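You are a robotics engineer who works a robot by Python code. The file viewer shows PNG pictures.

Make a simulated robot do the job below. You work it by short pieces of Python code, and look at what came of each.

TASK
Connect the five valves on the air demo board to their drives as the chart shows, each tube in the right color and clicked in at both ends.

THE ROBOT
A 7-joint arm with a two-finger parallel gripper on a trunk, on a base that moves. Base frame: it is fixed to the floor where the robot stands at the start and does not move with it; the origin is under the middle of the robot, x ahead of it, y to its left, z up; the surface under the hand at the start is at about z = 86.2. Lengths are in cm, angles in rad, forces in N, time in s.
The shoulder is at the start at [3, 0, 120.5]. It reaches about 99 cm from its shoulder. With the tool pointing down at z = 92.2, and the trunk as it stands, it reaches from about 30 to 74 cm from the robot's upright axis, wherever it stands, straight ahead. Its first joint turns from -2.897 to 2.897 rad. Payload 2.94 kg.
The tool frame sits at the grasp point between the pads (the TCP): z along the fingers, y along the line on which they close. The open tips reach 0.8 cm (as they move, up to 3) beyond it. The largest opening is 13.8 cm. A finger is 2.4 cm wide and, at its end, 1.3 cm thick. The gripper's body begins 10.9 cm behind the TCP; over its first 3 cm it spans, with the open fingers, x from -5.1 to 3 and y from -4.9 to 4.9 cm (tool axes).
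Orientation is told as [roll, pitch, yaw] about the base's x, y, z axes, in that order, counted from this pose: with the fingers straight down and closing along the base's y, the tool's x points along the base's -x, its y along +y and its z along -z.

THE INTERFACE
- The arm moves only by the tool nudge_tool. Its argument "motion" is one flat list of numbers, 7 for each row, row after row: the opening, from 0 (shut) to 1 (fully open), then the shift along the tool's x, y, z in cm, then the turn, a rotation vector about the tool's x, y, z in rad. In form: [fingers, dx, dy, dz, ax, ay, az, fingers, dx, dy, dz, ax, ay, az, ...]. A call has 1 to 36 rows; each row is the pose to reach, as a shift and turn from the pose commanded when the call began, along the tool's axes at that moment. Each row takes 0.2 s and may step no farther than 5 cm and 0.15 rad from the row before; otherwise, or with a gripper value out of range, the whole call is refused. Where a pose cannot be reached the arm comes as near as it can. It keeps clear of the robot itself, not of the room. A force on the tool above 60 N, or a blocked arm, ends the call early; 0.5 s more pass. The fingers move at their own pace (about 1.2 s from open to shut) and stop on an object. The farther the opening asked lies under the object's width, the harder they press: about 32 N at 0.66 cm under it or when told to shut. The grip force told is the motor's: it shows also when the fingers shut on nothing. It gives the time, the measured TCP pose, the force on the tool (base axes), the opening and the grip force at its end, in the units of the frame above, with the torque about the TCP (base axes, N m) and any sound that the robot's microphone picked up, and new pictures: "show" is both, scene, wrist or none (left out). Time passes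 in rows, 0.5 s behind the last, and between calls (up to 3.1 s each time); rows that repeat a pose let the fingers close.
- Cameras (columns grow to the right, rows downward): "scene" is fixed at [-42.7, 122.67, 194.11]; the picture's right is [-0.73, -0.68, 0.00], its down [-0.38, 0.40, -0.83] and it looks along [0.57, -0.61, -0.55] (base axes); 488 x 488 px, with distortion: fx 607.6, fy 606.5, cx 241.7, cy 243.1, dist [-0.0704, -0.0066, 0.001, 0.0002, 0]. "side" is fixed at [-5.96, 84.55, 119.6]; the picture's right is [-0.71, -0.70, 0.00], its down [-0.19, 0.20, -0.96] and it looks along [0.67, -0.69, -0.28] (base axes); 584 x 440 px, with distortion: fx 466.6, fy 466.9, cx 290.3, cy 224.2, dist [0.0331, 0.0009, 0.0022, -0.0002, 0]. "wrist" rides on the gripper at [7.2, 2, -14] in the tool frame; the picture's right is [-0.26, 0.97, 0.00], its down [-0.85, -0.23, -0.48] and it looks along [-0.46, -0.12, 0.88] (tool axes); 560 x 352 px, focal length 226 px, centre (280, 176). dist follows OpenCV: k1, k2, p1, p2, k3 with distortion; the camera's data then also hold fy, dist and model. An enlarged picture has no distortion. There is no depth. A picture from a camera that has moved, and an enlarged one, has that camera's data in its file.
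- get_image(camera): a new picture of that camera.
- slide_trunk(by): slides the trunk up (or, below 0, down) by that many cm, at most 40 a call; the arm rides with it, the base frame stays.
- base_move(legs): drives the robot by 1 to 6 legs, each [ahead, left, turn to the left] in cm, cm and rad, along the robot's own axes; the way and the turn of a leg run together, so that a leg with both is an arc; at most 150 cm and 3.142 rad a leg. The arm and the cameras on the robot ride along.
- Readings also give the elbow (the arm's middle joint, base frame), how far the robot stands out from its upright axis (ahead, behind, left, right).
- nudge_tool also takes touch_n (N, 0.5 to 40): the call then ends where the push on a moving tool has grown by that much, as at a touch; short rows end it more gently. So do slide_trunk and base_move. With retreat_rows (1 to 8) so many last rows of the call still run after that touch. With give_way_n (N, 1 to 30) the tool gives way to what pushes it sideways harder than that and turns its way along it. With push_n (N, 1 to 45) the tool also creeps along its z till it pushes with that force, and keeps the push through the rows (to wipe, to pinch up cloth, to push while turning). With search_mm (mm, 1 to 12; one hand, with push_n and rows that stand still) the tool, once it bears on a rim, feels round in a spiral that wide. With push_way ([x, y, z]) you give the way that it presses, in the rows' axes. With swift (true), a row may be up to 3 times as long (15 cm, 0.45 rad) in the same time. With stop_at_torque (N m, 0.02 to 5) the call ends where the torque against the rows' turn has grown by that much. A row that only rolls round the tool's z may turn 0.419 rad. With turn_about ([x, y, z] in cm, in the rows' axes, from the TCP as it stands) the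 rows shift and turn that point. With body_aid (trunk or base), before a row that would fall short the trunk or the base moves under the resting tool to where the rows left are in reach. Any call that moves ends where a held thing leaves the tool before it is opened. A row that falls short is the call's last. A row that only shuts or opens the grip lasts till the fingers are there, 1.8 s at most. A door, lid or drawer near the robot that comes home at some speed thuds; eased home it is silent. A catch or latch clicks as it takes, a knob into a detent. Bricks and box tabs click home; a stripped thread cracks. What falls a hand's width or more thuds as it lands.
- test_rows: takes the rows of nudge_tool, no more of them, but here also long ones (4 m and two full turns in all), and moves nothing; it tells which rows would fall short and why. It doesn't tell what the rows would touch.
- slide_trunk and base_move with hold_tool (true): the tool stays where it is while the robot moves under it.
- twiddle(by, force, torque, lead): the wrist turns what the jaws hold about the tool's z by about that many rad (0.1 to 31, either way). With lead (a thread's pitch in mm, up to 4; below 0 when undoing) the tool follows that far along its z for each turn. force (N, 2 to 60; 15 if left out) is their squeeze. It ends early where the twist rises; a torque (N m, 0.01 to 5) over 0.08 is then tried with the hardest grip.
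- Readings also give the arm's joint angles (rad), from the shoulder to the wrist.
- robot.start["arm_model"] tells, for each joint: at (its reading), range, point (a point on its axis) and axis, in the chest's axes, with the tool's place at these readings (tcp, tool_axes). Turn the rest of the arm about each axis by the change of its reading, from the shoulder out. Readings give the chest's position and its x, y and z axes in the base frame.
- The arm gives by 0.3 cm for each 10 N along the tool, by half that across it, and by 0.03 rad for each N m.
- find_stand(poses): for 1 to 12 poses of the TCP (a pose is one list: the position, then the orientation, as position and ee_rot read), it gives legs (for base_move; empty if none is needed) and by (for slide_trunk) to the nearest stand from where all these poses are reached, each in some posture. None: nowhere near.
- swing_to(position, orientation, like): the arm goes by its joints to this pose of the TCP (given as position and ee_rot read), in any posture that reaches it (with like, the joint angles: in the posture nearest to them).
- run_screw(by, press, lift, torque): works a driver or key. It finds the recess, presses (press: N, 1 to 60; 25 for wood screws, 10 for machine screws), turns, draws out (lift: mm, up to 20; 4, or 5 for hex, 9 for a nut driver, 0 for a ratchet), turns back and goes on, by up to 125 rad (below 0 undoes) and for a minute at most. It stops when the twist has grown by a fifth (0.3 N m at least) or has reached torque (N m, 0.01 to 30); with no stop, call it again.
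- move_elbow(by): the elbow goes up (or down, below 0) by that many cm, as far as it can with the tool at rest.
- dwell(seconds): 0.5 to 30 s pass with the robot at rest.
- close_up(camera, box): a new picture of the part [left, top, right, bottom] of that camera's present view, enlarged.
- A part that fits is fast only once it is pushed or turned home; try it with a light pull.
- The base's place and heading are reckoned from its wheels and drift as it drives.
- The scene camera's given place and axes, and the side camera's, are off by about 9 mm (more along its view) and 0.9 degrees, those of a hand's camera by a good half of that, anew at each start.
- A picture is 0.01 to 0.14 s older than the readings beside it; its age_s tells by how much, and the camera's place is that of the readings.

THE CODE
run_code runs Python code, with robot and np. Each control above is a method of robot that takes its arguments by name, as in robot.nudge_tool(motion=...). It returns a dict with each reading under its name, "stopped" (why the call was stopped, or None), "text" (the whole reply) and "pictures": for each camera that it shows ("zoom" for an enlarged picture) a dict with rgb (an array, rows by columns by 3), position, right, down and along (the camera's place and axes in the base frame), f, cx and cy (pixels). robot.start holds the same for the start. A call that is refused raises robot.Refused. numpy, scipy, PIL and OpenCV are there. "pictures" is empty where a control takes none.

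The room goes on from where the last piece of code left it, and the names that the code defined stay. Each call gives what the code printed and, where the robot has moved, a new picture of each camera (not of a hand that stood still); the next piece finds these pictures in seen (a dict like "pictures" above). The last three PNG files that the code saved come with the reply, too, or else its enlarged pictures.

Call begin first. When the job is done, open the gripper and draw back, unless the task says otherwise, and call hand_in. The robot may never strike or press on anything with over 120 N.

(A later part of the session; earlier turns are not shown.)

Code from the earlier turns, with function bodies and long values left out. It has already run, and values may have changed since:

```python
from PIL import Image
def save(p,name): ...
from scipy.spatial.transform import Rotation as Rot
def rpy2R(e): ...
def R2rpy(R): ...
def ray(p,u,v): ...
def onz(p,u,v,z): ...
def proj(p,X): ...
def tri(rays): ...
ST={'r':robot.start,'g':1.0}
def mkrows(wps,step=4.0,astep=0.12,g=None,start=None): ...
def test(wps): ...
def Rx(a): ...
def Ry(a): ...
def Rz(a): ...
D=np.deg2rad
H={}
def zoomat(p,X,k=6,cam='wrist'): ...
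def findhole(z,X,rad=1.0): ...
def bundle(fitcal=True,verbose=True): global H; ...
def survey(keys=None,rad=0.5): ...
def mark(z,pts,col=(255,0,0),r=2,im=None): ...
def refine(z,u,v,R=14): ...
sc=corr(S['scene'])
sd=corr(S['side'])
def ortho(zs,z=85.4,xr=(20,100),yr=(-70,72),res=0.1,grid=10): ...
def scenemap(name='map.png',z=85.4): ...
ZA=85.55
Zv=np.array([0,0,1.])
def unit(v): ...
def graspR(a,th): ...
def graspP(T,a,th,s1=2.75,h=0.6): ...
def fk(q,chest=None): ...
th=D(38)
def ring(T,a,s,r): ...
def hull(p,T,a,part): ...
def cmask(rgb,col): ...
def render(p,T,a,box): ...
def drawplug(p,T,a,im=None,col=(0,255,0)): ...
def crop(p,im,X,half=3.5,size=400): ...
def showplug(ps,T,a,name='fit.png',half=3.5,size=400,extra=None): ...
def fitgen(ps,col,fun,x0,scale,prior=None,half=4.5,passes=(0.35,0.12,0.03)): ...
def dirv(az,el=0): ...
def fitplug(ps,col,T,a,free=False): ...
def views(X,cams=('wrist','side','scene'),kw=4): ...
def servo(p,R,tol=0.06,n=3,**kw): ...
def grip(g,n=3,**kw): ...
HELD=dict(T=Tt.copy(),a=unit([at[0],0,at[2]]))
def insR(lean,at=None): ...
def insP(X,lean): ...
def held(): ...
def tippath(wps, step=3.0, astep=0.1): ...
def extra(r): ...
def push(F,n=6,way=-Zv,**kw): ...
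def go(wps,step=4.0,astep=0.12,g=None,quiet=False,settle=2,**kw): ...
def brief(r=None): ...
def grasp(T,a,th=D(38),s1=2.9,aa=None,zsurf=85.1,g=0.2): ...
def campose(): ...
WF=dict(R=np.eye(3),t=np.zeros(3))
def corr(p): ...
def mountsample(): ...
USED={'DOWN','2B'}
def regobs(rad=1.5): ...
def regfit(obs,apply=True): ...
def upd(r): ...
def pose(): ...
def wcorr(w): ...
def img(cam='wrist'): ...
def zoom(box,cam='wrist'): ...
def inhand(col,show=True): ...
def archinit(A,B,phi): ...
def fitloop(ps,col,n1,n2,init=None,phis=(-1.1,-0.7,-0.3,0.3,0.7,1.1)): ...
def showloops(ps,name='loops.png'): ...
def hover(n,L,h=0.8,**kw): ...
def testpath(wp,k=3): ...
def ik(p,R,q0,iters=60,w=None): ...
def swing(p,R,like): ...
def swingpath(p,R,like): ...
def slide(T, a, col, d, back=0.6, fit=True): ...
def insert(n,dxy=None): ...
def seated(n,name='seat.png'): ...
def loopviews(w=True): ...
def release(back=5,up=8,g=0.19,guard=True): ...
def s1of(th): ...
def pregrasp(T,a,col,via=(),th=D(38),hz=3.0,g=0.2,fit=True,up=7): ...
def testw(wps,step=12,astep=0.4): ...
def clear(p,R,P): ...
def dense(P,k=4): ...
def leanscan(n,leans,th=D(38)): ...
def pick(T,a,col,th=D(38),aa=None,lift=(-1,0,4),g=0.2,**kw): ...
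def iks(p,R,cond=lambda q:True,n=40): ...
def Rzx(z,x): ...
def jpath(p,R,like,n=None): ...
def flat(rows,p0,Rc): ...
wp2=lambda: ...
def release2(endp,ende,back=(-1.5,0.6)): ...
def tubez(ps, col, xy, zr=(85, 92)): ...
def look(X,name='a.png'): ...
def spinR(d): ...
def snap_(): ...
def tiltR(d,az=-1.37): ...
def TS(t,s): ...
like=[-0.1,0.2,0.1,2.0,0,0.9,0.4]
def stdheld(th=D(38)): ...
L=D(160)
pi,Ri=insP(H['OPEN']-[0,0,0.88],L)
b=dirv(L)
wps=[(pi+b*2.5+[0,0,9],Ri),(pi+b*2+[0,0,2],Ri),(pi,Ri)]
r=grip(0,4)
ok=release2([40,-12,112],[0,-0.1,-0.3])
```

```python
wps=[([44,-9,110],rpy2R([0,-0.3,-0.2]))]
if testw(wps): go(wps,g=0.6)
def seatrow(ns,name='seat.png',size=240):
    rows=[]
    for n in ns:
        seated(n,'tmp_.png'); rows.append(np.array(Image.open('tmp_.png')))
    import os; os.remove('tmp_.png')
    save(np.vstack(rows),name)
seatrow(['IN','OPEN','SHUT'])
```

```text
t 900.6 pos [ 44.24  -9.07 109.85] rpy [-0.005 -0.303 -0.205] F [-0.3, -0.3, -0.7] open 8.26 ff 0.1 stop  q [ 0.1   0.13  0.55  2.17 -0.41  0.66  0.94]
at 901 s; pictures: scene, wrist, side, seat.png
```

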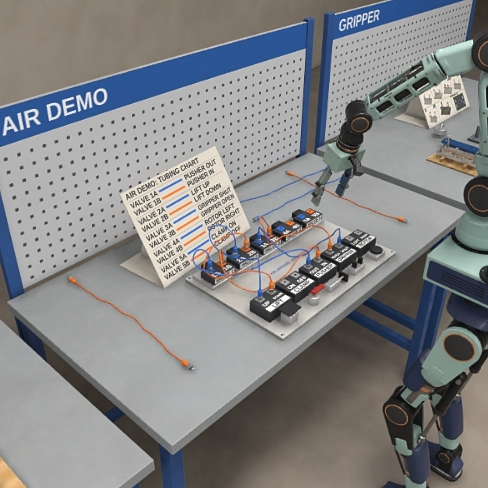

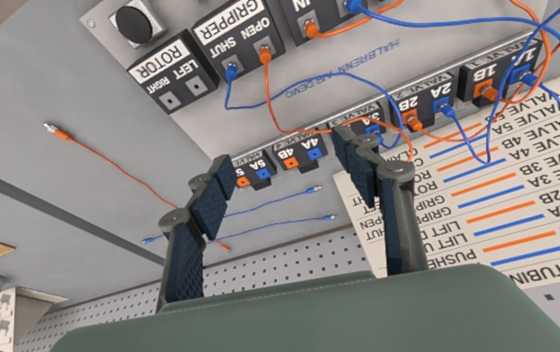

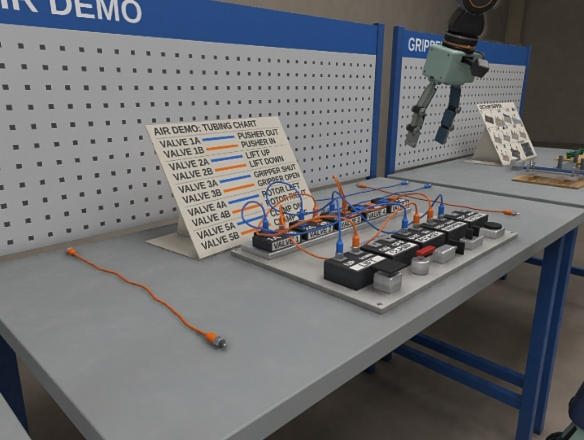

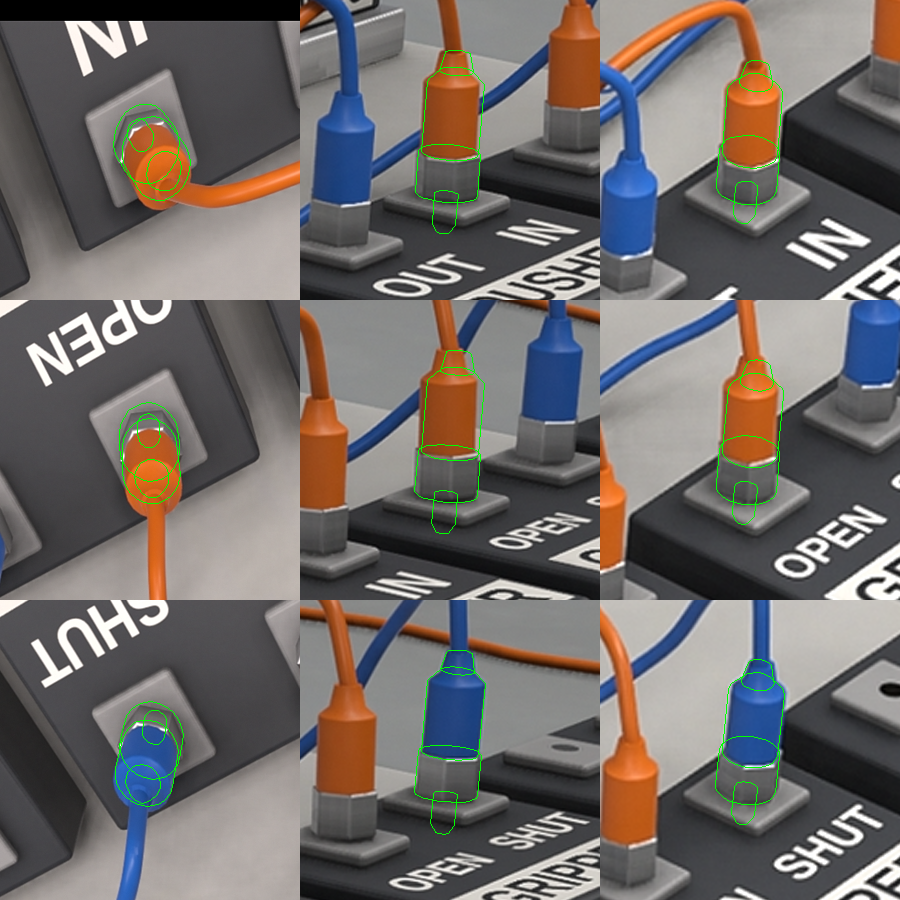

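```python
def regrip(n,L,th=D(38)):
    stdheld(th); pi,Ri=insP(H[n]-[0,0,0.9],L); b=dirv(L)
    wps=[(pi+b*2.5+[0,0,9],Ri),(pi+b*2+[0,0,2],Ri),(pi,Ri)]
    if not testw(wps,3,0.1): raise RuntimeError('reach')
    go(wps[:1],g=0.19,settle=5,quiet=True); r=go(wps[1:],step=0.4,touch_n=4,quiet=True)
    if r['stopped']: raise RuntimeError('touched')
    r=grip(0,4)
def pulltest(F=5):
    push(2,4); z0=held()[0][2]; r=push(F,10,way=Zv); dz=held()[0][2]-z0
    ok=r['mean force'][2]<-0.6*F and dz<0.3; print('PULL',r['mean force'],'rise',round(dz,2),'held' if ok else 'NOT HELD'); 
    push(1.5,3); return ok
regrip('OPEN',D(160))
push(17,8)
ok=pulltest()
seated('OPEN')
```

```text
t 909.7 pos [40.04 -8.01 93.78] rpy [-0.002 -0.668 -0.354] F [0.7, -0.6, 0.1] open 1.27 ff 32.1 stop  q [-0.32  0.6   0.45  2.48 -1.89  0.85  2.85]
push 17 tip [41.844 -8.756 89.278] F [-2.3, 0.4, 16.4] open 1.27 ['mean force: [-2.05, -0.15, 14.96]']
push 2 tip [41.826 -8.742 89.285] F [0.3, -0.6, 2.0] open 1.27 ['mean force: [-0.34, -0.53, 6.03]']
push 5 tip [41.835 -8.818 89.246] F [-1.9, 1.2, -4.4] open 1.27 ['mean force: [-0.72, 0.1, -5.0]']
PULL [-0.72, 0.1, -5.0] rise -0.04 held
push 1.5 tip [41.839 -8.818 89.247] F [-1.7, 0.0, 1.2] open 1.27 ['mean force: [-2.14, 0.42, 0.44]']
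at 916 s; pictures: scene, wrist, side, seat.png
```

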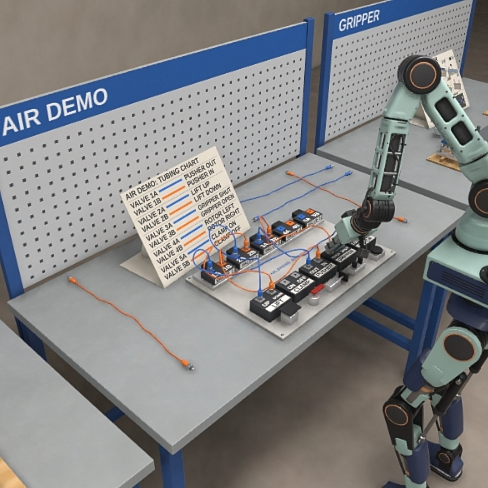

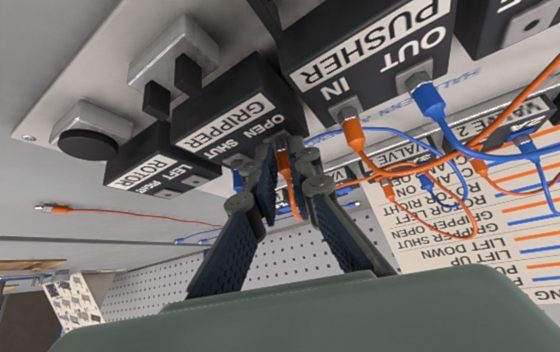

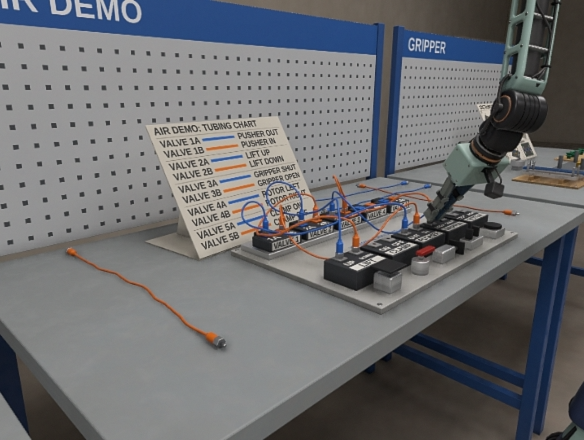

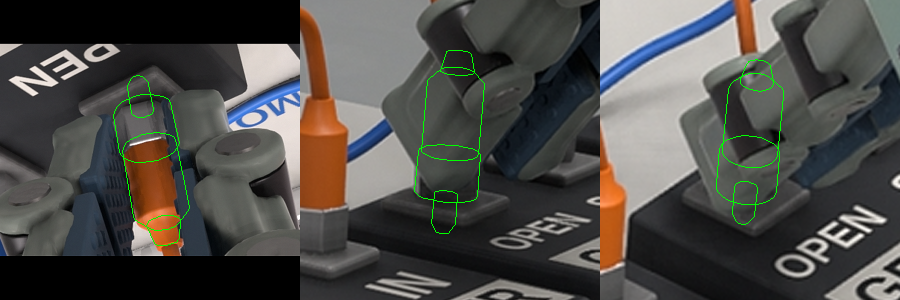

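```python
def letgo(endp=None,ende=None,back=5,up=10):
    grip(0.19,3); p,R=pose()
    if endp is None:
        wps=[(p-R[:,2]*back,R),(p-R[:,2]*back+[0,0,up],R)]
    else:
        R2=Rot.from_rotvec(0.3*unit(np.cross(R[:,2],-Zv))).as_matrix()@R; b=-unit([R[0,2],R[1,2],0])
        wps=[(p+b*1.5+[0,0,2.5],R),(p+b*2.5+[0,0,8],R2),(np.array(endp,float),rpy2R(ende))]
    if not testw(wps,3,0.1): raise RuntimeError('retreat out of reach')
    if go(wps,step=0.5,astep=0.04,touch_n=5)['stopped']: raise RuntimeError('touched on retreat')
def finish(n,dxy=None,**kw):
    if not insert(n,dxy): raise RuntimeError('no snap')
    if not pulltest(): raise RuntimeError('pull test failed')
    letgo(**kw); seated(n)
def gow(wps,**kw):
    if not testw(wps): raise RuntimeError('out of reach')
    r=go(wps,**kw)
    if r['stopped']: raise RuntimeError('stopped')
letgo([38,-10,112],[0,-0.1,-0.3])
gow([([44,-4,116],rpy2R([0,0,0]))])
r=upd(robot.base_move(legs=[[0,-20,0]])); print(extra(r),r['robot x, y, heading'])
upd(robot.dwell(seconds=1))
ob=[]
for p,e in [([47,-24,108],[0,0.1,0]),([46,-24,103],[0,0.1,0.4]),([52,-24,105],[0,0.0,0.9]),([50,-24,106],[0,0.0,-0.6])]:
    gow([(p,rpy2R(e))],settle=4,quiet=True,g=0.5); ob+=regobs()
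regfit(ob); print(WF)
T=np.array([76,-11.5,ZA]); a=unit([0.0,1,0]); aa=dirv(D(68))
pg,Rg=graspP(T-2.86*a+2.86*aa,aa,th,2.86,h=0.45); iks(pg,Rg,lambda q:q[6]>-0.5,25)
save(img(),'a.png')
```

```text
t 916.5 pos [39.97 -8.   93.6 ] rpy [-0.003 -0.669 -0.355] F [0.4, -1.0, -0.1] open 2.66 ff 0.1 stop  q [-0.32  0.6   0.45  2.48 -1.89  0.86  2.86]
t 925.5 pos [ 38.18 -10.08 111.97] rpy [ 0.004 -0.1   -0.298] F [-0.3, -0.2, 0.6] open 2.66 ff 0.1 stop  q [ 0.33  0.03  0.7   2.16 -0.1   0.88  0.73]
t 926.8 pos [ 44.09  -3.85 115.96] rpy [-0.005  0.004 -0.011] F [-0.6, 0.1, 0.0] open 2.66 ff 0.1 stop  q [ 0.21  0.3   0.74  1.77 -0.22  1.17  0.61]
[] [-0.3, -41.42, 0.0]
reg [ 0.124 -0.024  0.    -0.017] n 20 res [0.11 0.11 0.11 0.1  0.12 0.03 0.02 0.04 0.04 0.05 0.06 1.31 0.05 0.04 0.03 0.02 0.04 1.24 0.02 0.02]
{'R': array([[ 1.   , -0.004,  0.   ],
       [ 0.004,  1.   ,  0.   ],
       [ 0.   ,  0.   ,  1.   ]]), 't': array([ 0.011, -0.169,  0.005])}
[-0.26  1.39 -0.39  0.92  1.62  1.    1.12] elbow [ 38. -33. 124.]
[-0.15  1.36 -0.12  0.92  1.37  0.88  1.13] elbow [ 39. -37. 125.]
[0.05 1.38 0.31 0.92 0.9  0.71 1.25] elbow [ 39. -42. 124.]
[0.13 1.41 0.5  0.92 0.65 0.64 1.35] elbow [ 39. -44. 123.]
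[0.25 1.51 0.83 0.92 0.13 0.58 1.6 ] elbow [ 39. -48. 121.]
[ 0.34  1.64  1.15  0.92 -0.43  0.61  1.89] elbow [ 38. -50. 117.]
at 939 s; pictures: scene, wrist, side, a.png
```

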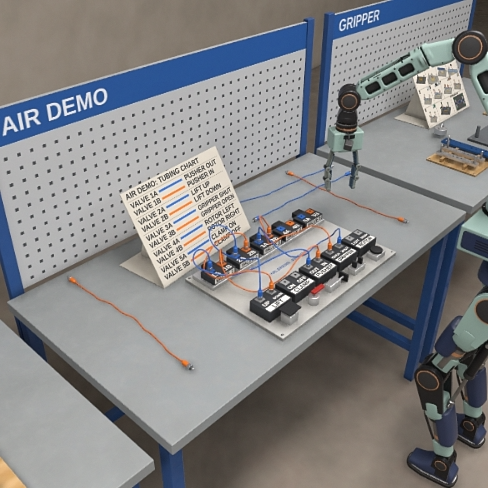

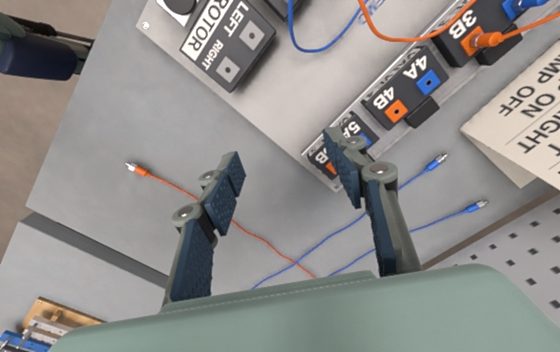

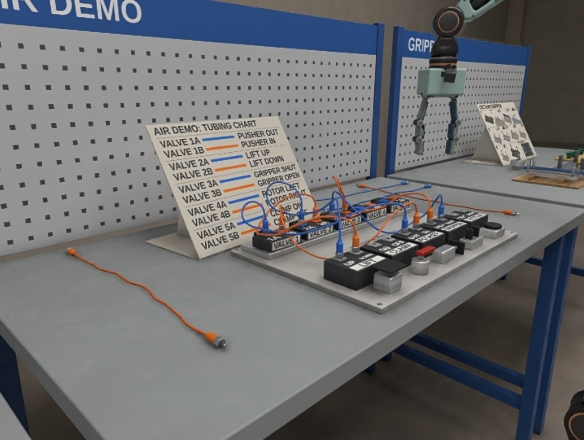

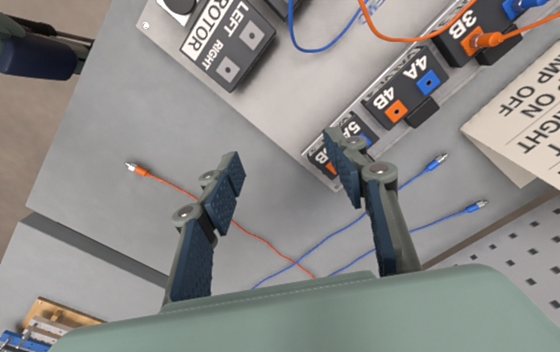

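```python
def pregrasp2(T,a,aa,col,via=(),th=D(38),g=0.25,hz=3.0,up=7):
    T=np.array(T,float); a=unit(a); aa=unit(aa); s1=s1of(th)
    pg,Rg=graspP(T-s1*a+s1*aa,aa,th,s1,h=0.45)
    wps=list(via)+[(pg+[0,0,hz+up]-aa*2,Rg),(pg+[0,0,hz],Rg)]
    if not testw(wps+[(pg,Rg)]): raise RuntimeError('unreachable')
    r=go(wps,g=g,settle=4,step=3)
    if r['stopped']: raise RuntimeError('stopped')
    ps=views(T-2*a); T,a=fitplug(ps[:1],col,T,a); showplug(ps,T,a); return T,a
T,a=pregrasp2(T,a,aa,'b',via=[([62,-26,110],rpy2R([0,0.2,-1.6]))])
```

```text
t 943.5 pos [ 75.47 -15.78  90.73] rpy [ 0.006  0.908 -1.956] F [0.4, -0.3, -0.3] open 3.45 ff 0.1 stop  q [0.2  1.39 0.66 0.97 0.41 0.6  1.49]
plug [ 76.061 -11.315  85.55 ] [-0.007  1.     0.   ] q [0.97]
at 944 s; pictures: scene, wrist, side, fit.png
```

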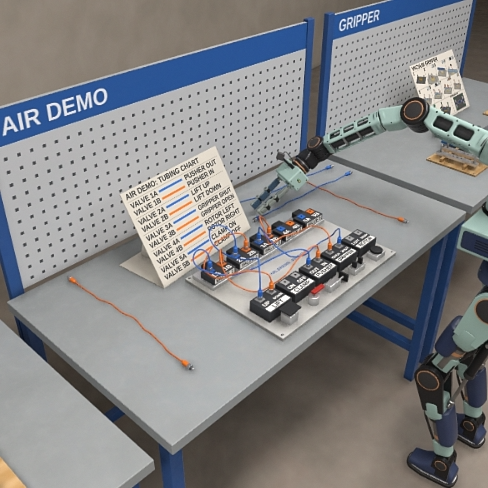

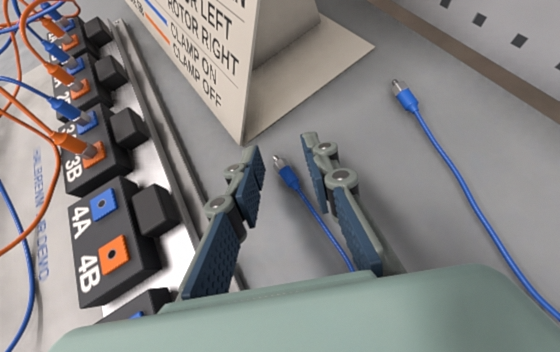

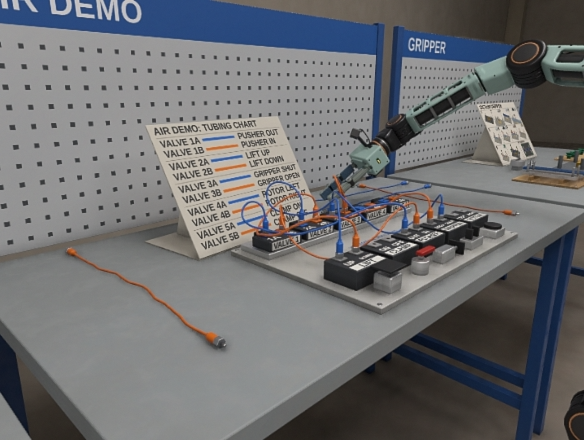

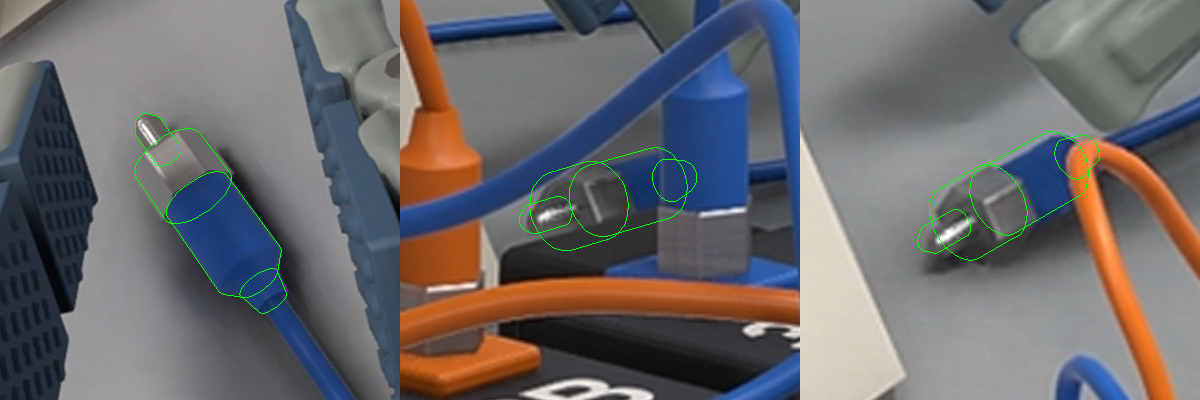

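```python
pick(T-0.2*a,a,'b',aa=aa,g=0.25,lift=(-1,-1,5))
L=D(172)
wp=tippath([([72,-20,98],rpy2R([0,0.7,-1.8])),([60,-25,104],rpy2R([0,0.1,-1.1])),([47,-22,103],rpy2R([0,-0.4,-0.4])),([41,-20,99],insR(L))],step=1.5)
if testpath(wp+[insP(H['LEFT']-[0,0,1],L)],2):
    r=go(wp); r=go(tippath([(H['LEFT']+[0,0,2.5],insR(L))],step=0.5),touch_n=5)
    if not r['stopped']: ps=hover('LEFT',L)
```

```text
touch True C1 [ 75.943 -14.453  85.174] want [ 76.082 -14.373  85.1  ]
t 950.2 pos [ 75.4  -16.02  87.68] rpy [ 0.     0.909 -1.959] F [0.0, 0.4, 1.1] open 1.35 ff 31.6 stop  q [0.2  1.45 0.66 0.93 0.41 0.6  1.45]
in hand [ 1.087 -0.009  4.869] [ 0.615 -0.     0.789]
inhand shift [ 0.657 -0.012] [0.42] {'T': array([1.591, 0.   , 5.307]), 'a': array([0.615, 0.   , 0.789]), 'col': 'b'}
t 958.8 pos [ 38.87 -19.57 103.92] rpy [ 0.001 -0.66  -0.145] F [0.9, -1.5, 0.3] open 1.35 ff 31.8 stop  q [-0.62  0.24  0.3   2.42 -1.43  0.63  2.3 ]
t 962.0 pos [ 39.65 -18.94  97.98] rpy [ 0.001 -0.66  -0.145] F [-0.5, 0.5, -0.5] open 1.35 ff 31.9 stop  q [-0.61  0.45  0.3   2.4  -1.71  0.68  2.6 ]
tip-hole [-0.017  0.083  0.783] [-0.002 -0.    -1.   ] F [-0.2, -0.8, -0.3]
at 964 s; pictures: scene, wrist, side, ih.png, fit.png
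```

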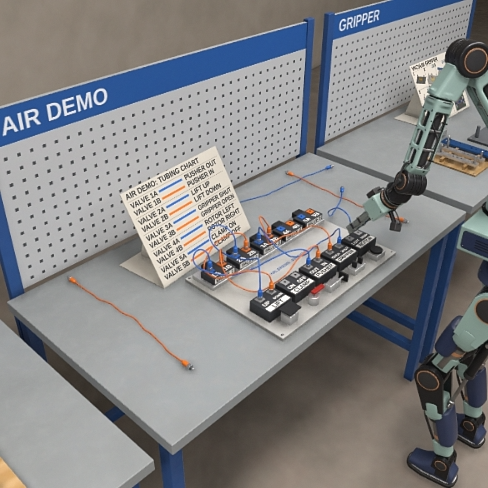

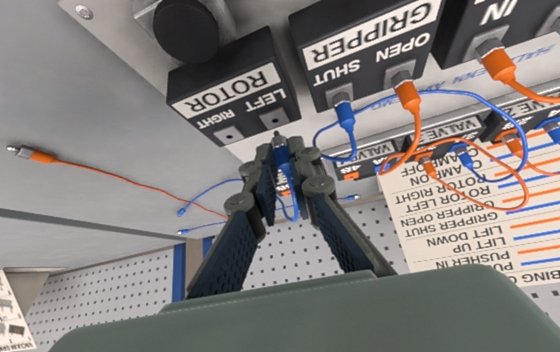

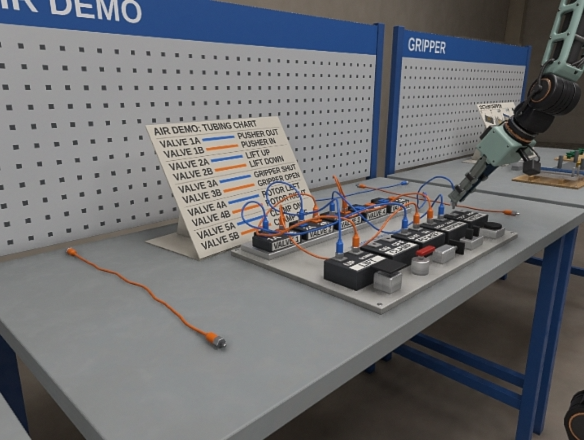

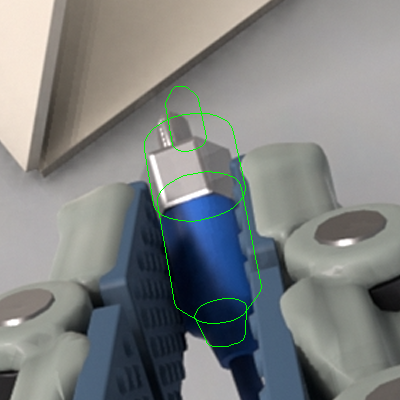

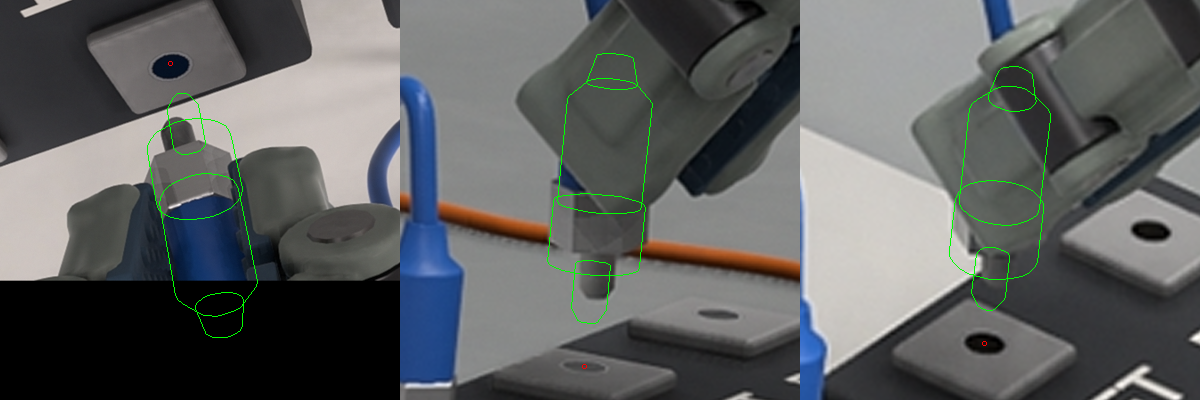

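```python
def unfit(p,T,a,u,v,half=3.2,size=400):
    # pixel of a showplug tile -> ray
    c=T-2*a; u0,v0=proj(p,c)[0]; s=p['f']/((c-p['position'])@p['along'])*half; k=size/(2*s)
    return ray(p,u/k+u0-s,v/k+v0-s)
T2,a2=held(); p,R=pose()
tip,e=tri([unfit(ps[0],T2,a2,176,117),unfit(ps[1],T2,a2,598-400,299)]); print(tip-H['LEFT'],e,R.T@(tip-p))
Tt=R.T@(tip-p)
HELD['T']=Tt; HELD['a']=unit([0.625,-0.095,0.775])
ps=hover('LEFT',L); z=zoomat(img(),held()[0]-2*held()[1],4); showplug([z],*held(),name='ih.png',half=3)
```

```text
[-0.09  -0.043  1.143] [0.006588277094357384, 0.006588277094372843] [ 1.413 -0.135  4.989]
tip-hole [ 0.001 -0.001  0.864] [ 0.    -0.001 -1.   ] F [-0.4, -0.8, 0.3]
at 965 s; pictures: scene, wrist, side, fit.png, ih.png
```

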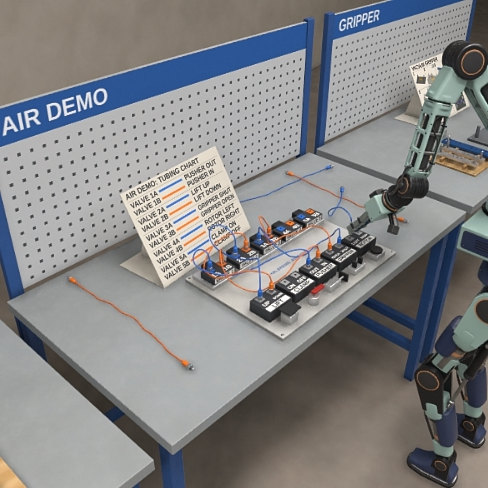

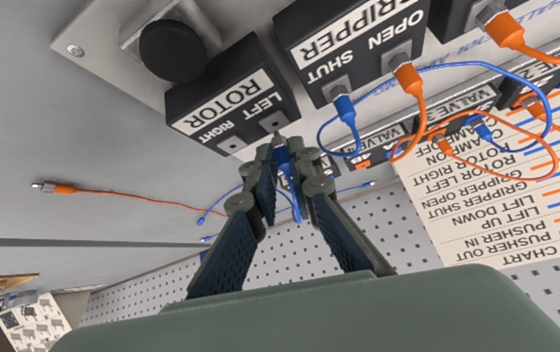

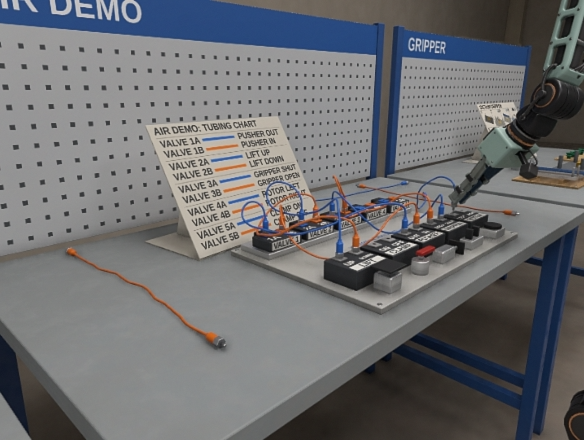

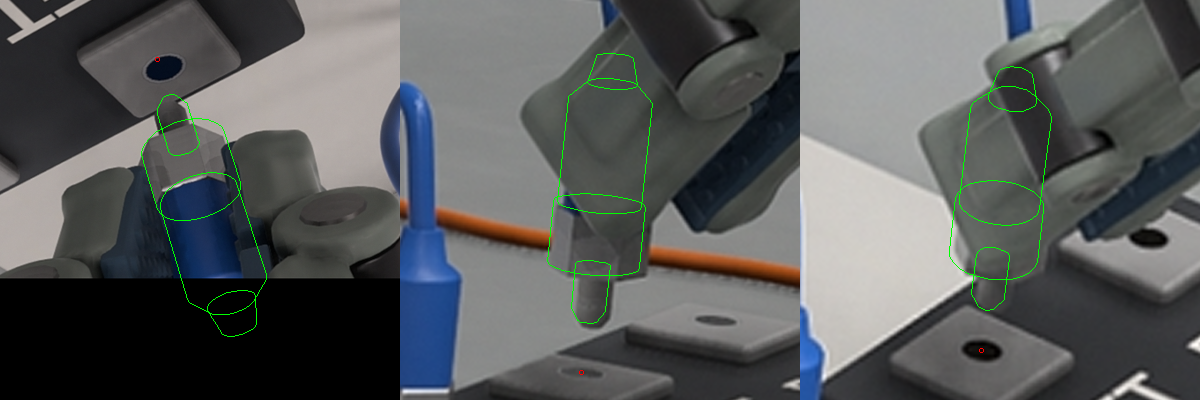

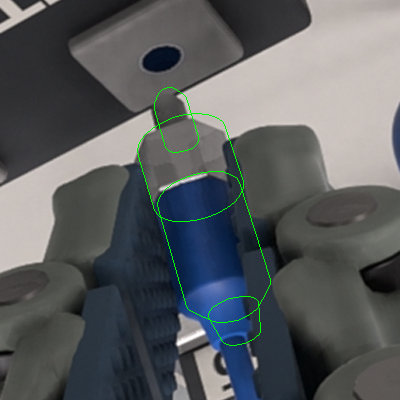

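```python
finish('LEFT',(0.13,0.03),endp=[38,-22,112],ende=[0,-0.1,-0.2])
gow([([52,-48,112],rpy2R([0,0.05,0]))],g=0.8)
w=img(); ortho([w,zoomat(w,[60,-50,85],1.5)],85.5,(30,95),(-70,-20),0.08,5).save('a.png')
```

```text
touch at [ 0.116  0.007 -0.334] [1.0, 0.0, -1.7]
push 7 tip [ 41.877 -19.365  89.85 ] F [-1.2, -0.7, 6.8] open 1.27 ['mean force: [-1.16, -0.04, 6.34]']
push 17 tip [ 41.856 -19.334  89.222] F [-2.2, -0.7, 16.8] open 1.27 ['mean force: [-1.9, -0.61, 12.62]', 'heard: snap']
SNAP [ 0.128 -0.022 -0.913]
push 2 tip [ 41.831 -19.333  89.219] F [0.3, -0.8, 1.9] open 1.27 ['mean force: [-1.16, -0.28, 6.16]']
push 5 tip [ 41.827 -19.229  89.253] F [-1.6, 0.2, -3.9] open 1.27 ['mean force: [-0.92, -0.18, -5.21]']
PULL [-0.92, -0.18, -5.21] rise 0.03 held
push 1.5 tip [ 41.837 -19.243  89.261] F [-1.7, 0.6, 2.9] open 1.27 ['mean force: [-2.33, -0.34, 0.25]']
t 977.1 pos [ 39.7  -19.01  94.02] rpy [ 0.121 -0.677 -0.337] F [0.2, -0.5, -0.7] open 2.63 ff 0.2 stop  q [-0.61  0.59  0.3   2.4  -1.88  0.76  2.95]
t 986.1 pos [ 38.02 -22.04 111.73] rpy [ 0.004 -0.099 -0.199] F [-0.6, -0.3, 0.5] open 2.63 ff 0.1 stop  q [ 0.05  0.13  0.64  2.07 -0.19  0.9   0.89]
t 988.5 pos [ 51.82 -48.1  111.87] rpy [ 0.002  0.052 -0.006] F [-0.2, 0.2, 0.0] open 11.02 ff 0.0 stop  q [ 0.47  0.46  0.45  1.61 -0.22  1.18  0.04]
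at 988 s; pictures: scene, wrist, side, seat.png, a.png
```

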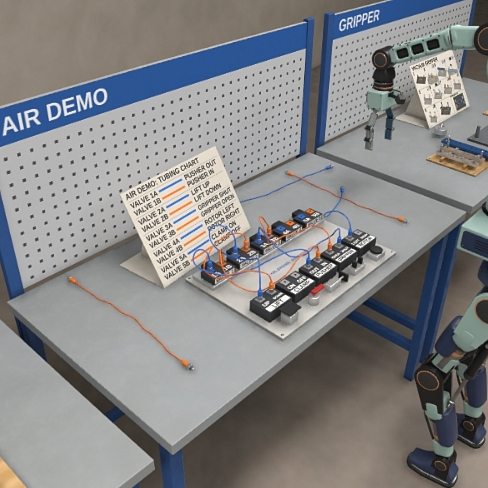

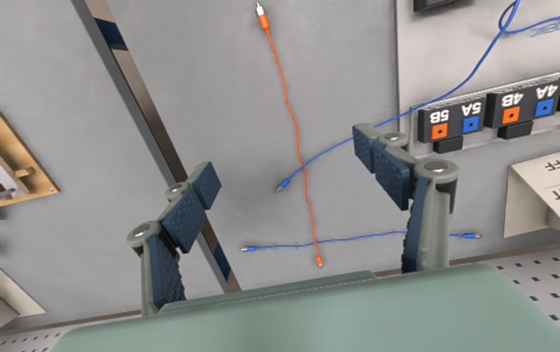

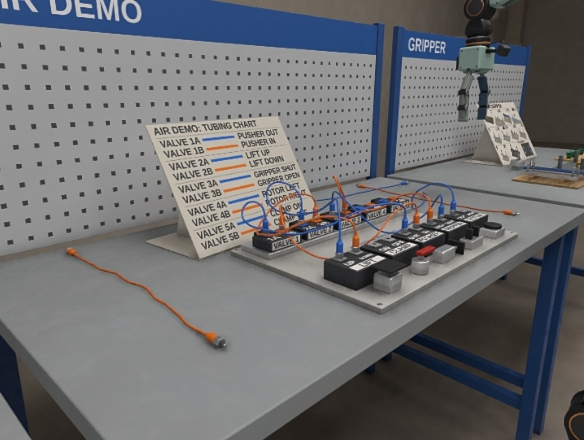

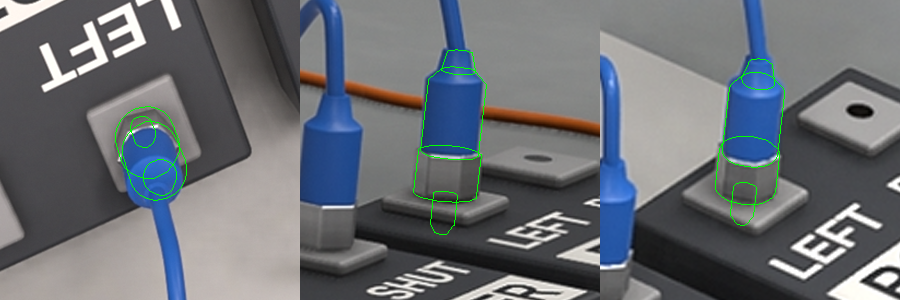

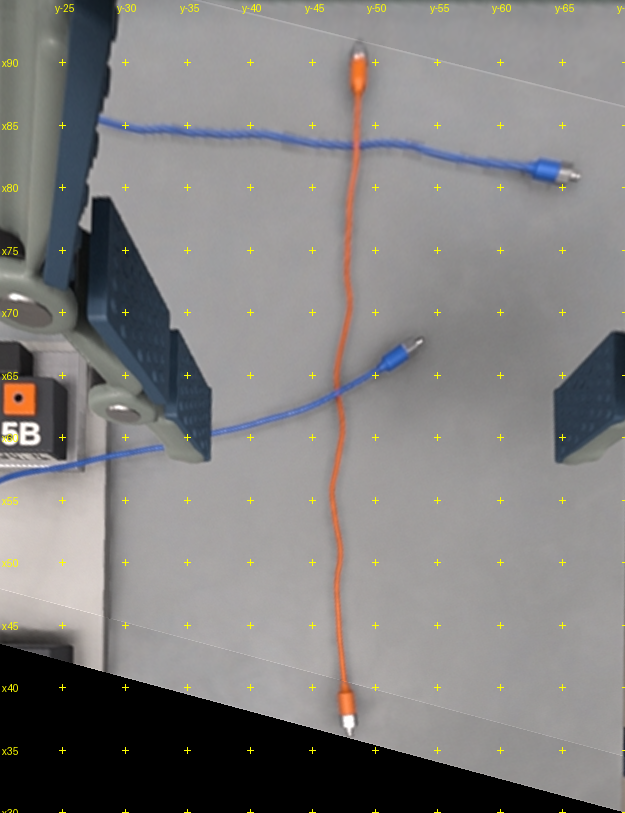

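```python
import inspect
print(pose())
scenemap()
```

```text
(array([ 52.026, -48.062, 111.979]), array([[-0.999,  0.001, -0.053],
       [ 0.001,  1.   ,  0.001],
       [ 0.053,  0.001, -0.999]]))
at 988 s; pictures: map.png
```

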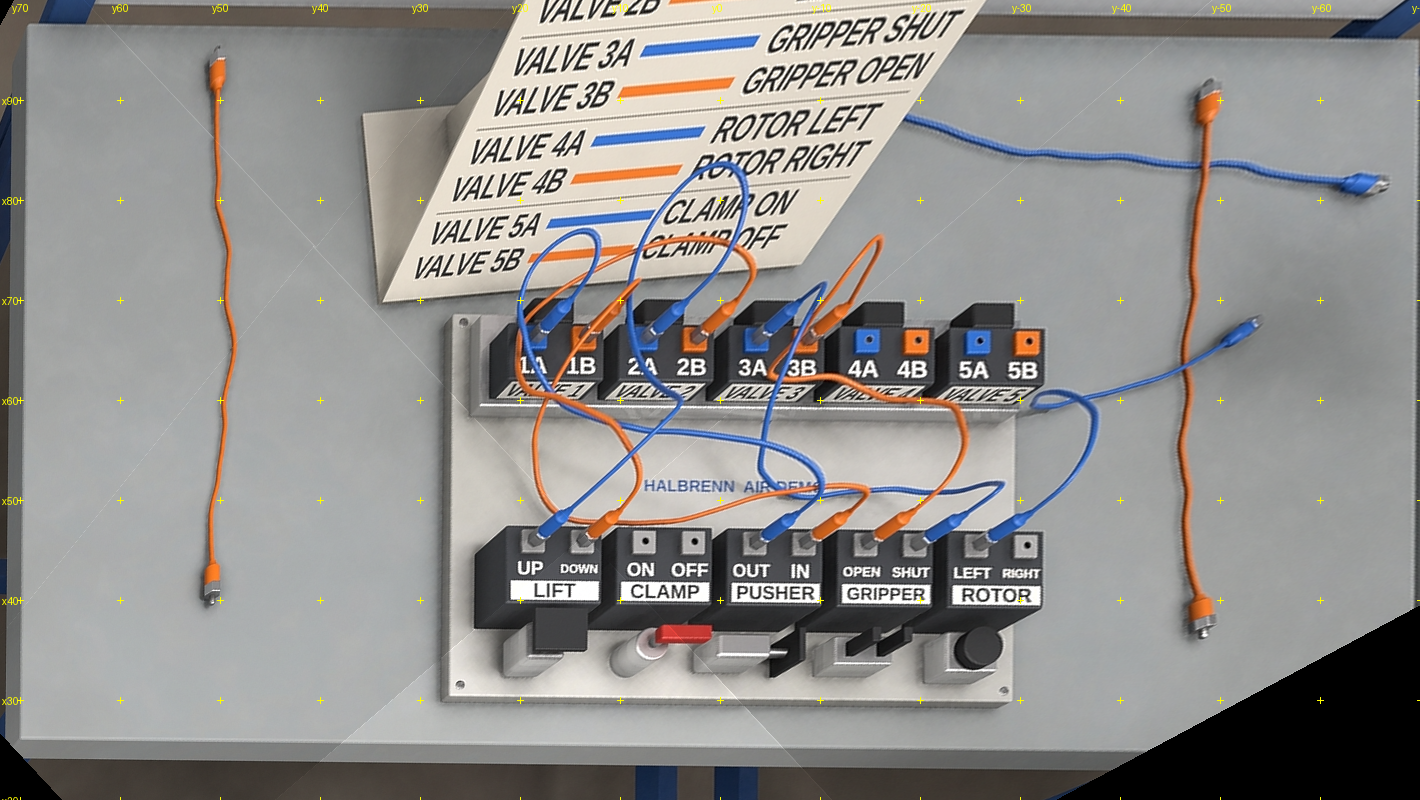

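```python
print(H); print(USED, WF)
T=np.array([67.8,-53.8,ZA]); a=unit([0.55,-0.83,0])
pg,Rg=graspP(T,a,th,s1of(th),h=0.45)
print(pg,R2rpy(Rg)); print(testw([(pg+[0,0,10],Rg),(pg+[0,0,3],Rg),(pg,Rg)]))
```

```text
{'RIGHT': array([ 41.673, -24.016,  90.134]), 'LEFT': array([ 41.728, -19.311,  90.135]), 'SHUT': array([ 41.804, -13.404,  90.135]), 'OPEN': array([41.853, -8.702, 90.135]), 'IN': array([41.92 , -2.808, 90.134]), 'OUT': array([41.965,  1.901, 90.134]), 'OFF': array([42.025,  7.807, 90.133]), 'ON': array([42.072, 12.512, 90.134]), 'DOWN': array([42.134, 18.417, 90.134]), 'UP': array([42.187, 23.123, 90.134]), '5B': array([ 61.216, -24.259,  90.094]), '5A': array([ 61.268, -19.55 ,  90.093]), '4B': array([ 61.331, -13.639,  90.097]), '4A': array([61.383, -8.932, 90.095]), '3B': array([61.446, -3.022, 90.093]), '3A': array([61.495,  1.688, 90.093]), '2B': array([61.554,  7.601, 90.099]), '2A': array([61.604, 12.306, 90.095]), '1B': array([61.665, 18.217, 90.095]), '1A': array([61.708, 22.927, 90.097])}
{'3B', 'UP', '1B', 'SHUT', 'OUT', '1A', 'IN', 'LEFT', '2B', 'DOWN', '2A', '3A', 'OPEN'} {'R': array([[ 1.   , -0.004,  0.   ],
       [ 0.004,  1.   ,  0.   ],
       [ 0.   ,  0.   ,  1.   ]]), 't': array([ 0.011, -0.169,  0.005])}
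[ 65.367 -50.129  87.831] [0.    0.908 2.156]
True
at 988 s; pictures: scene, wrist, side
```

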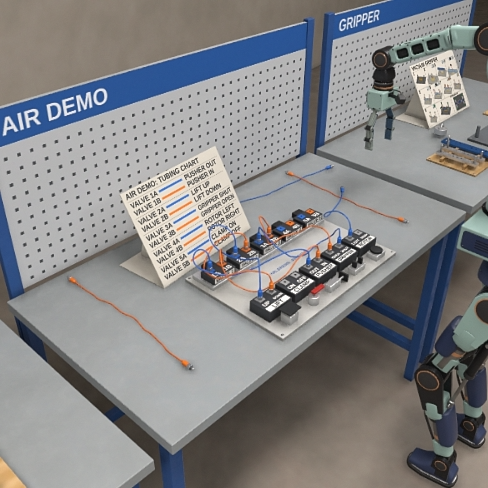

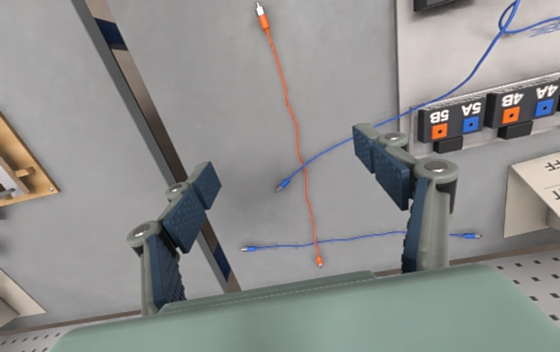

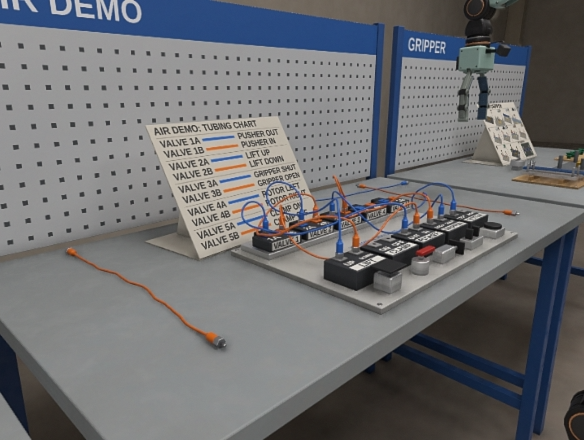

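```python
T=np.array([67.8,-53.8,ZA]); a=unit([0.55,-0.83,0])
th2=D(42)
pg,Rg=graspP(T,a,th2,s1of(th2),h=0.45)
T,a=pregrasp(T,a,'b',via=[(np.array([62,-50,110.]),rpy2R([0,0.3,1.8]))],th=th2,g=0.2)
print(ST['r']['joint angles'])
```

```text
t 993.9 pos [ 65.28 -50.34  90.91] rpy [0.004 0.841 2.152] F [0.1, -0.3, -0.3] open 2.71 ff 0.1 stop  q [ 0.06  1.    0.3   1.65 -1.65  0.94 -0.72]
plug [ 68.172 -53.947  85.55 ] [ 0.571 -0.821  0.   ] q [0.97]
[0.059, 1.002, 0.297, 1.651, -1.648, 0.942, -0.719]
at 994 s; pictures: scene, wrist, side, fit.png
```

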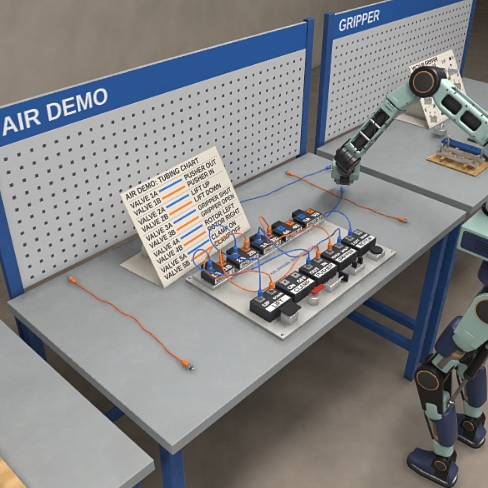

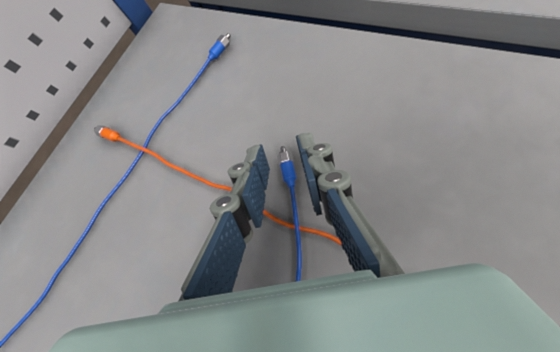

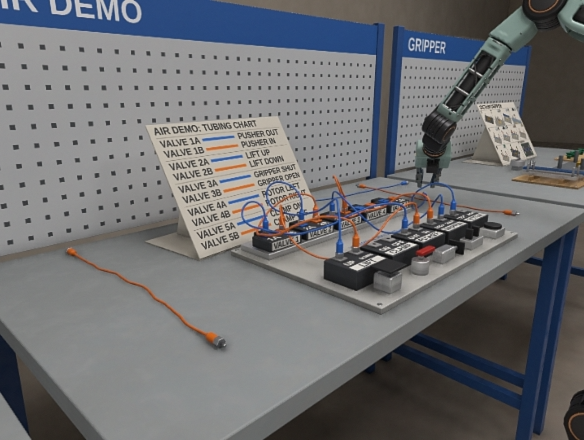

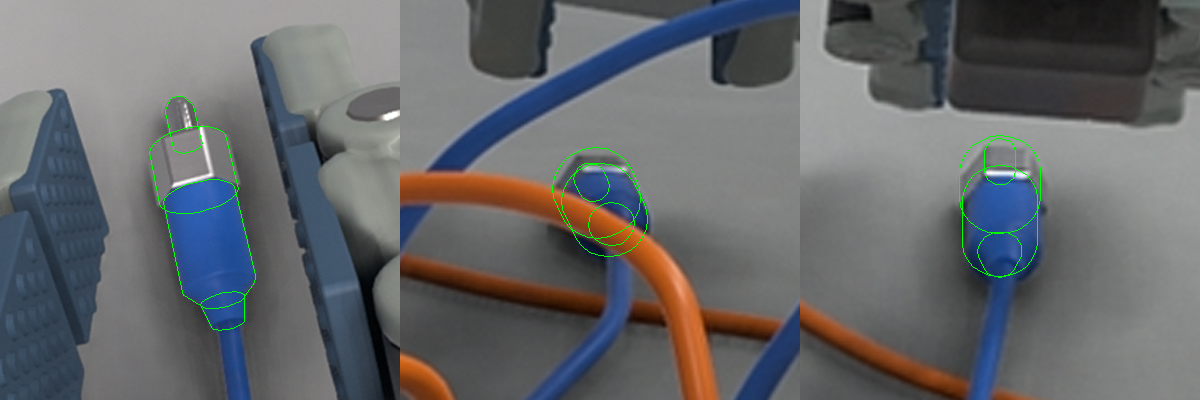

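```python
pick(T,a,'b',th=th2,lift=(-0.5,1,4))
print(held())
for L in (-85,-70,-60):
    Ri=insR(D(L)); X0=held()[0]; R0=pose()[1]
    wp=tippath([(X0+[-2,4,8],R0),([62,-35,103],Ri),([61.4,-16,103],Ri),(H['4A']+[0,0,9],Ri),(H['4A']+[0,0,-1],Ri)])
    print(L,testpath(wp), insP(H['4A'],D(L))[0], R2rpy(Ri))
```

```text
touch True C1 [ 66.443 -51.346  85.048] want [ 66.468 -51.496  85.1  ]
t 1000.9 pos [ 65.47 -50.3   87.87] rpy [0.003 0.842 2.173] F [1.3, -0.2, 0.4] open 1.25 ff 31.5 stop  q [ 0.05  1.07  0.27  1.63 -1.7   0.92 -0.67]
in hand [1.254 0.049 4.895] [ 0.666 -0.004  0.746]
inhand shift [-0.182  0.007] [0.57] {'T': array([1.233, 0.   , 4.68 ]), 'a': array([0.666, 0.   , 0.746]), 'col': 'b'}
(array([ 67.622, -52.961,  89.577]), array([ 0.568, -0.823,  0.   ]))
-85 True [ 61.575 -11.121  94.407] [1.196 0.943 0.46 ]
-70 True [ 62.134 -10.997  94.407] [1.196 0.943 0.722]
-60 True [ 62.482 -10.835  94.407] [1.196 0.943 0.896]
at 1002 s; pictures: scene, wrist, side, ih.png
```

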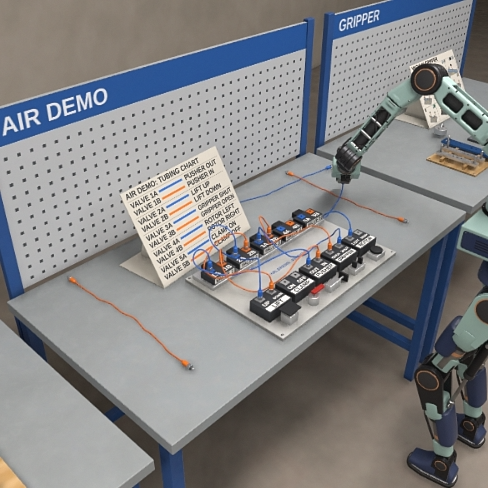

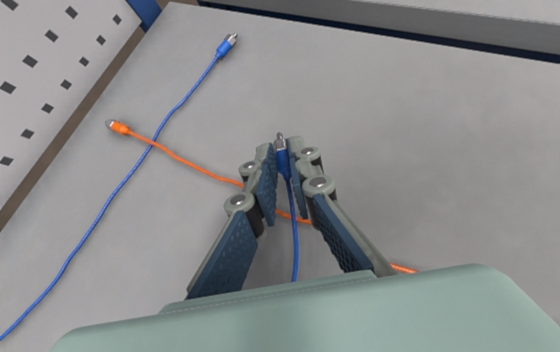

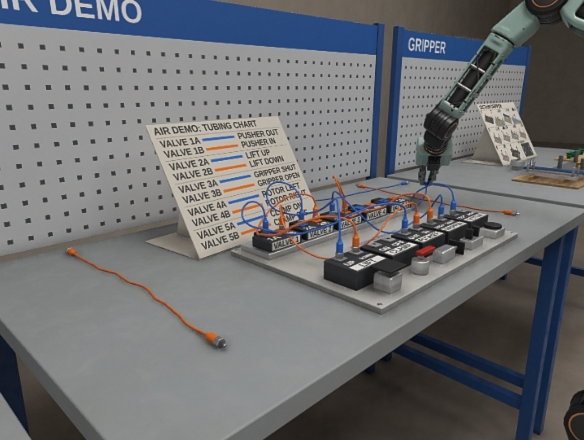

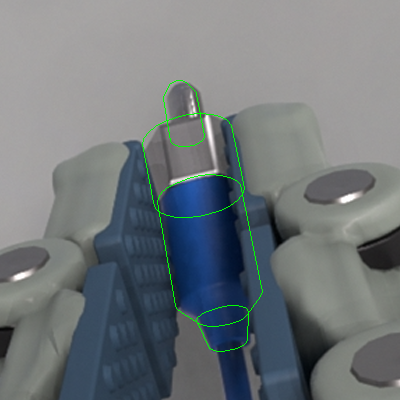

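```python
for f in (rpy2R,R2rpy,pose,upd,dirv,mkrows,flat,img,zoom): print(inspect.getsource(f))
print(R0)
import types
used=set()
for k,v in list(globals().items()):
    if isinstance(v,types.FunctionType) and v.__globals__ is globals():
        def nm(c):
            s=set(c.co_names)
            for x in c.co_consts:
                if isinstance(x,types.CodeType): s|=nm(x)
            return s
        used|=nm(v.__code__)
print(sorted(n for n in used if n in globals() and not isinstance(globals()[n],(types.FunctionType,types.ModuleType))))
```

```text
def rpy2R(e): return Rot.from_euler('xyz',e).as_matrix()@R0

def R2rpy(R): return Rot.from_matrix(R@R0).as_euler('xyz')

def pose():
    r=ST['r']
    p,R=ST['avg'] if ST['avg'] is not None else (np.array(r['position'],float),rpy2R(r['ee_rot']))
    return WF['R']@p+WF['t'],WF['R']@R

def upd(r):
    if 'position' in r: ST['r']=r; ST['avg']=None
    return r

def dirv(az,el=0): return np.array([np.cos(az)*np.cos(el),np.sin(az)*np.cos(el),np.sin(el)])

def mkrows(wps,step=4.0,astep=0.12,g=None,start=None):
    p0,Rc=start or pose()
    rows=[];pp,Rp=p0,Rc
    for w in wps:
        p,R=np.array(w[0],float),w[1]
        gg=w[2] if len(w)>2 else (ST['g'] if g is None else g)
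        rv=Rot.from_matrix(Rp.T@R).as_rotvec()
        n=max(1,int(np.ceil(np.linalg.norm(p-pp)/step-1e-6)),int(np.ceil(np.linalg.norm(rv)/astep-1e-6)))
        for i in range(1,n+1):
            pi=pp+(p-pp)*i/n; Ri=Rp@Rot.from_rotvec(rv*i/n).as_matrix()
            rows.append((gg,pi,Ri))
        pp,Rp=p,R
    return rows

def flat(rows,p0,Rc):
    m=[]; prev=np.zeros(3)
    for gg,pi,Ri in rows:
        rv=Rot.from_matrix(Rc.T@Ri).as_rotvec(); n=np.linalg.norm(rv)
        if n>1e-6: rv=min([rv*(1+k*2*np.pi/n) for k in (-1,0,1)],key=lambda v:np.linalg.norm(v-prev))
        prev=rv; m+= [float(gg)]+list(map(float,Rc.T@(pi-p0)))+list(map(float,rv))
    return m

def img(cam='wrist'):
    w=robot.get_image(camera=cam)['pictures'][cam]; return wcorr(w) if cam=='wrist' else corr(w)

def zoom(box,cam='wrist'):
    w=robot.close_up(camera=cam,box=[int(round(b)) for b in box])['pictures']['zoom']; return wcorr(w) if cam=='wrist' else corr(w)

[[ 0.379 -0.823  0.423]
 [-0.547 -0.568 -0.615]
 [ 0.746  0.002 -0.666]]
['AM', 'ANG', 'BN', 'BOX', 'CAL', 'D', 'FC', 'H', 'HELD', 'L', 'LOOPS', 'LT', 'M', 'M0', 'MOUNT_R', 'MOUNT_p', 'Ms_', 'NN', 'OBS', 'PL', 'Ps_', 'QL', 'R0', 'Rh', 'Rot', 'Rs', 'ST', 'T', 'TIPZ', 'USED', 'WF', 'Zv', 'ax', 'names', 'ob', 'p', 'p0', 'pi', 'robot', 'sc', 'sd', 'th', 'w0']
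at 1002 s; pictures: none, as the robot has not moved
```

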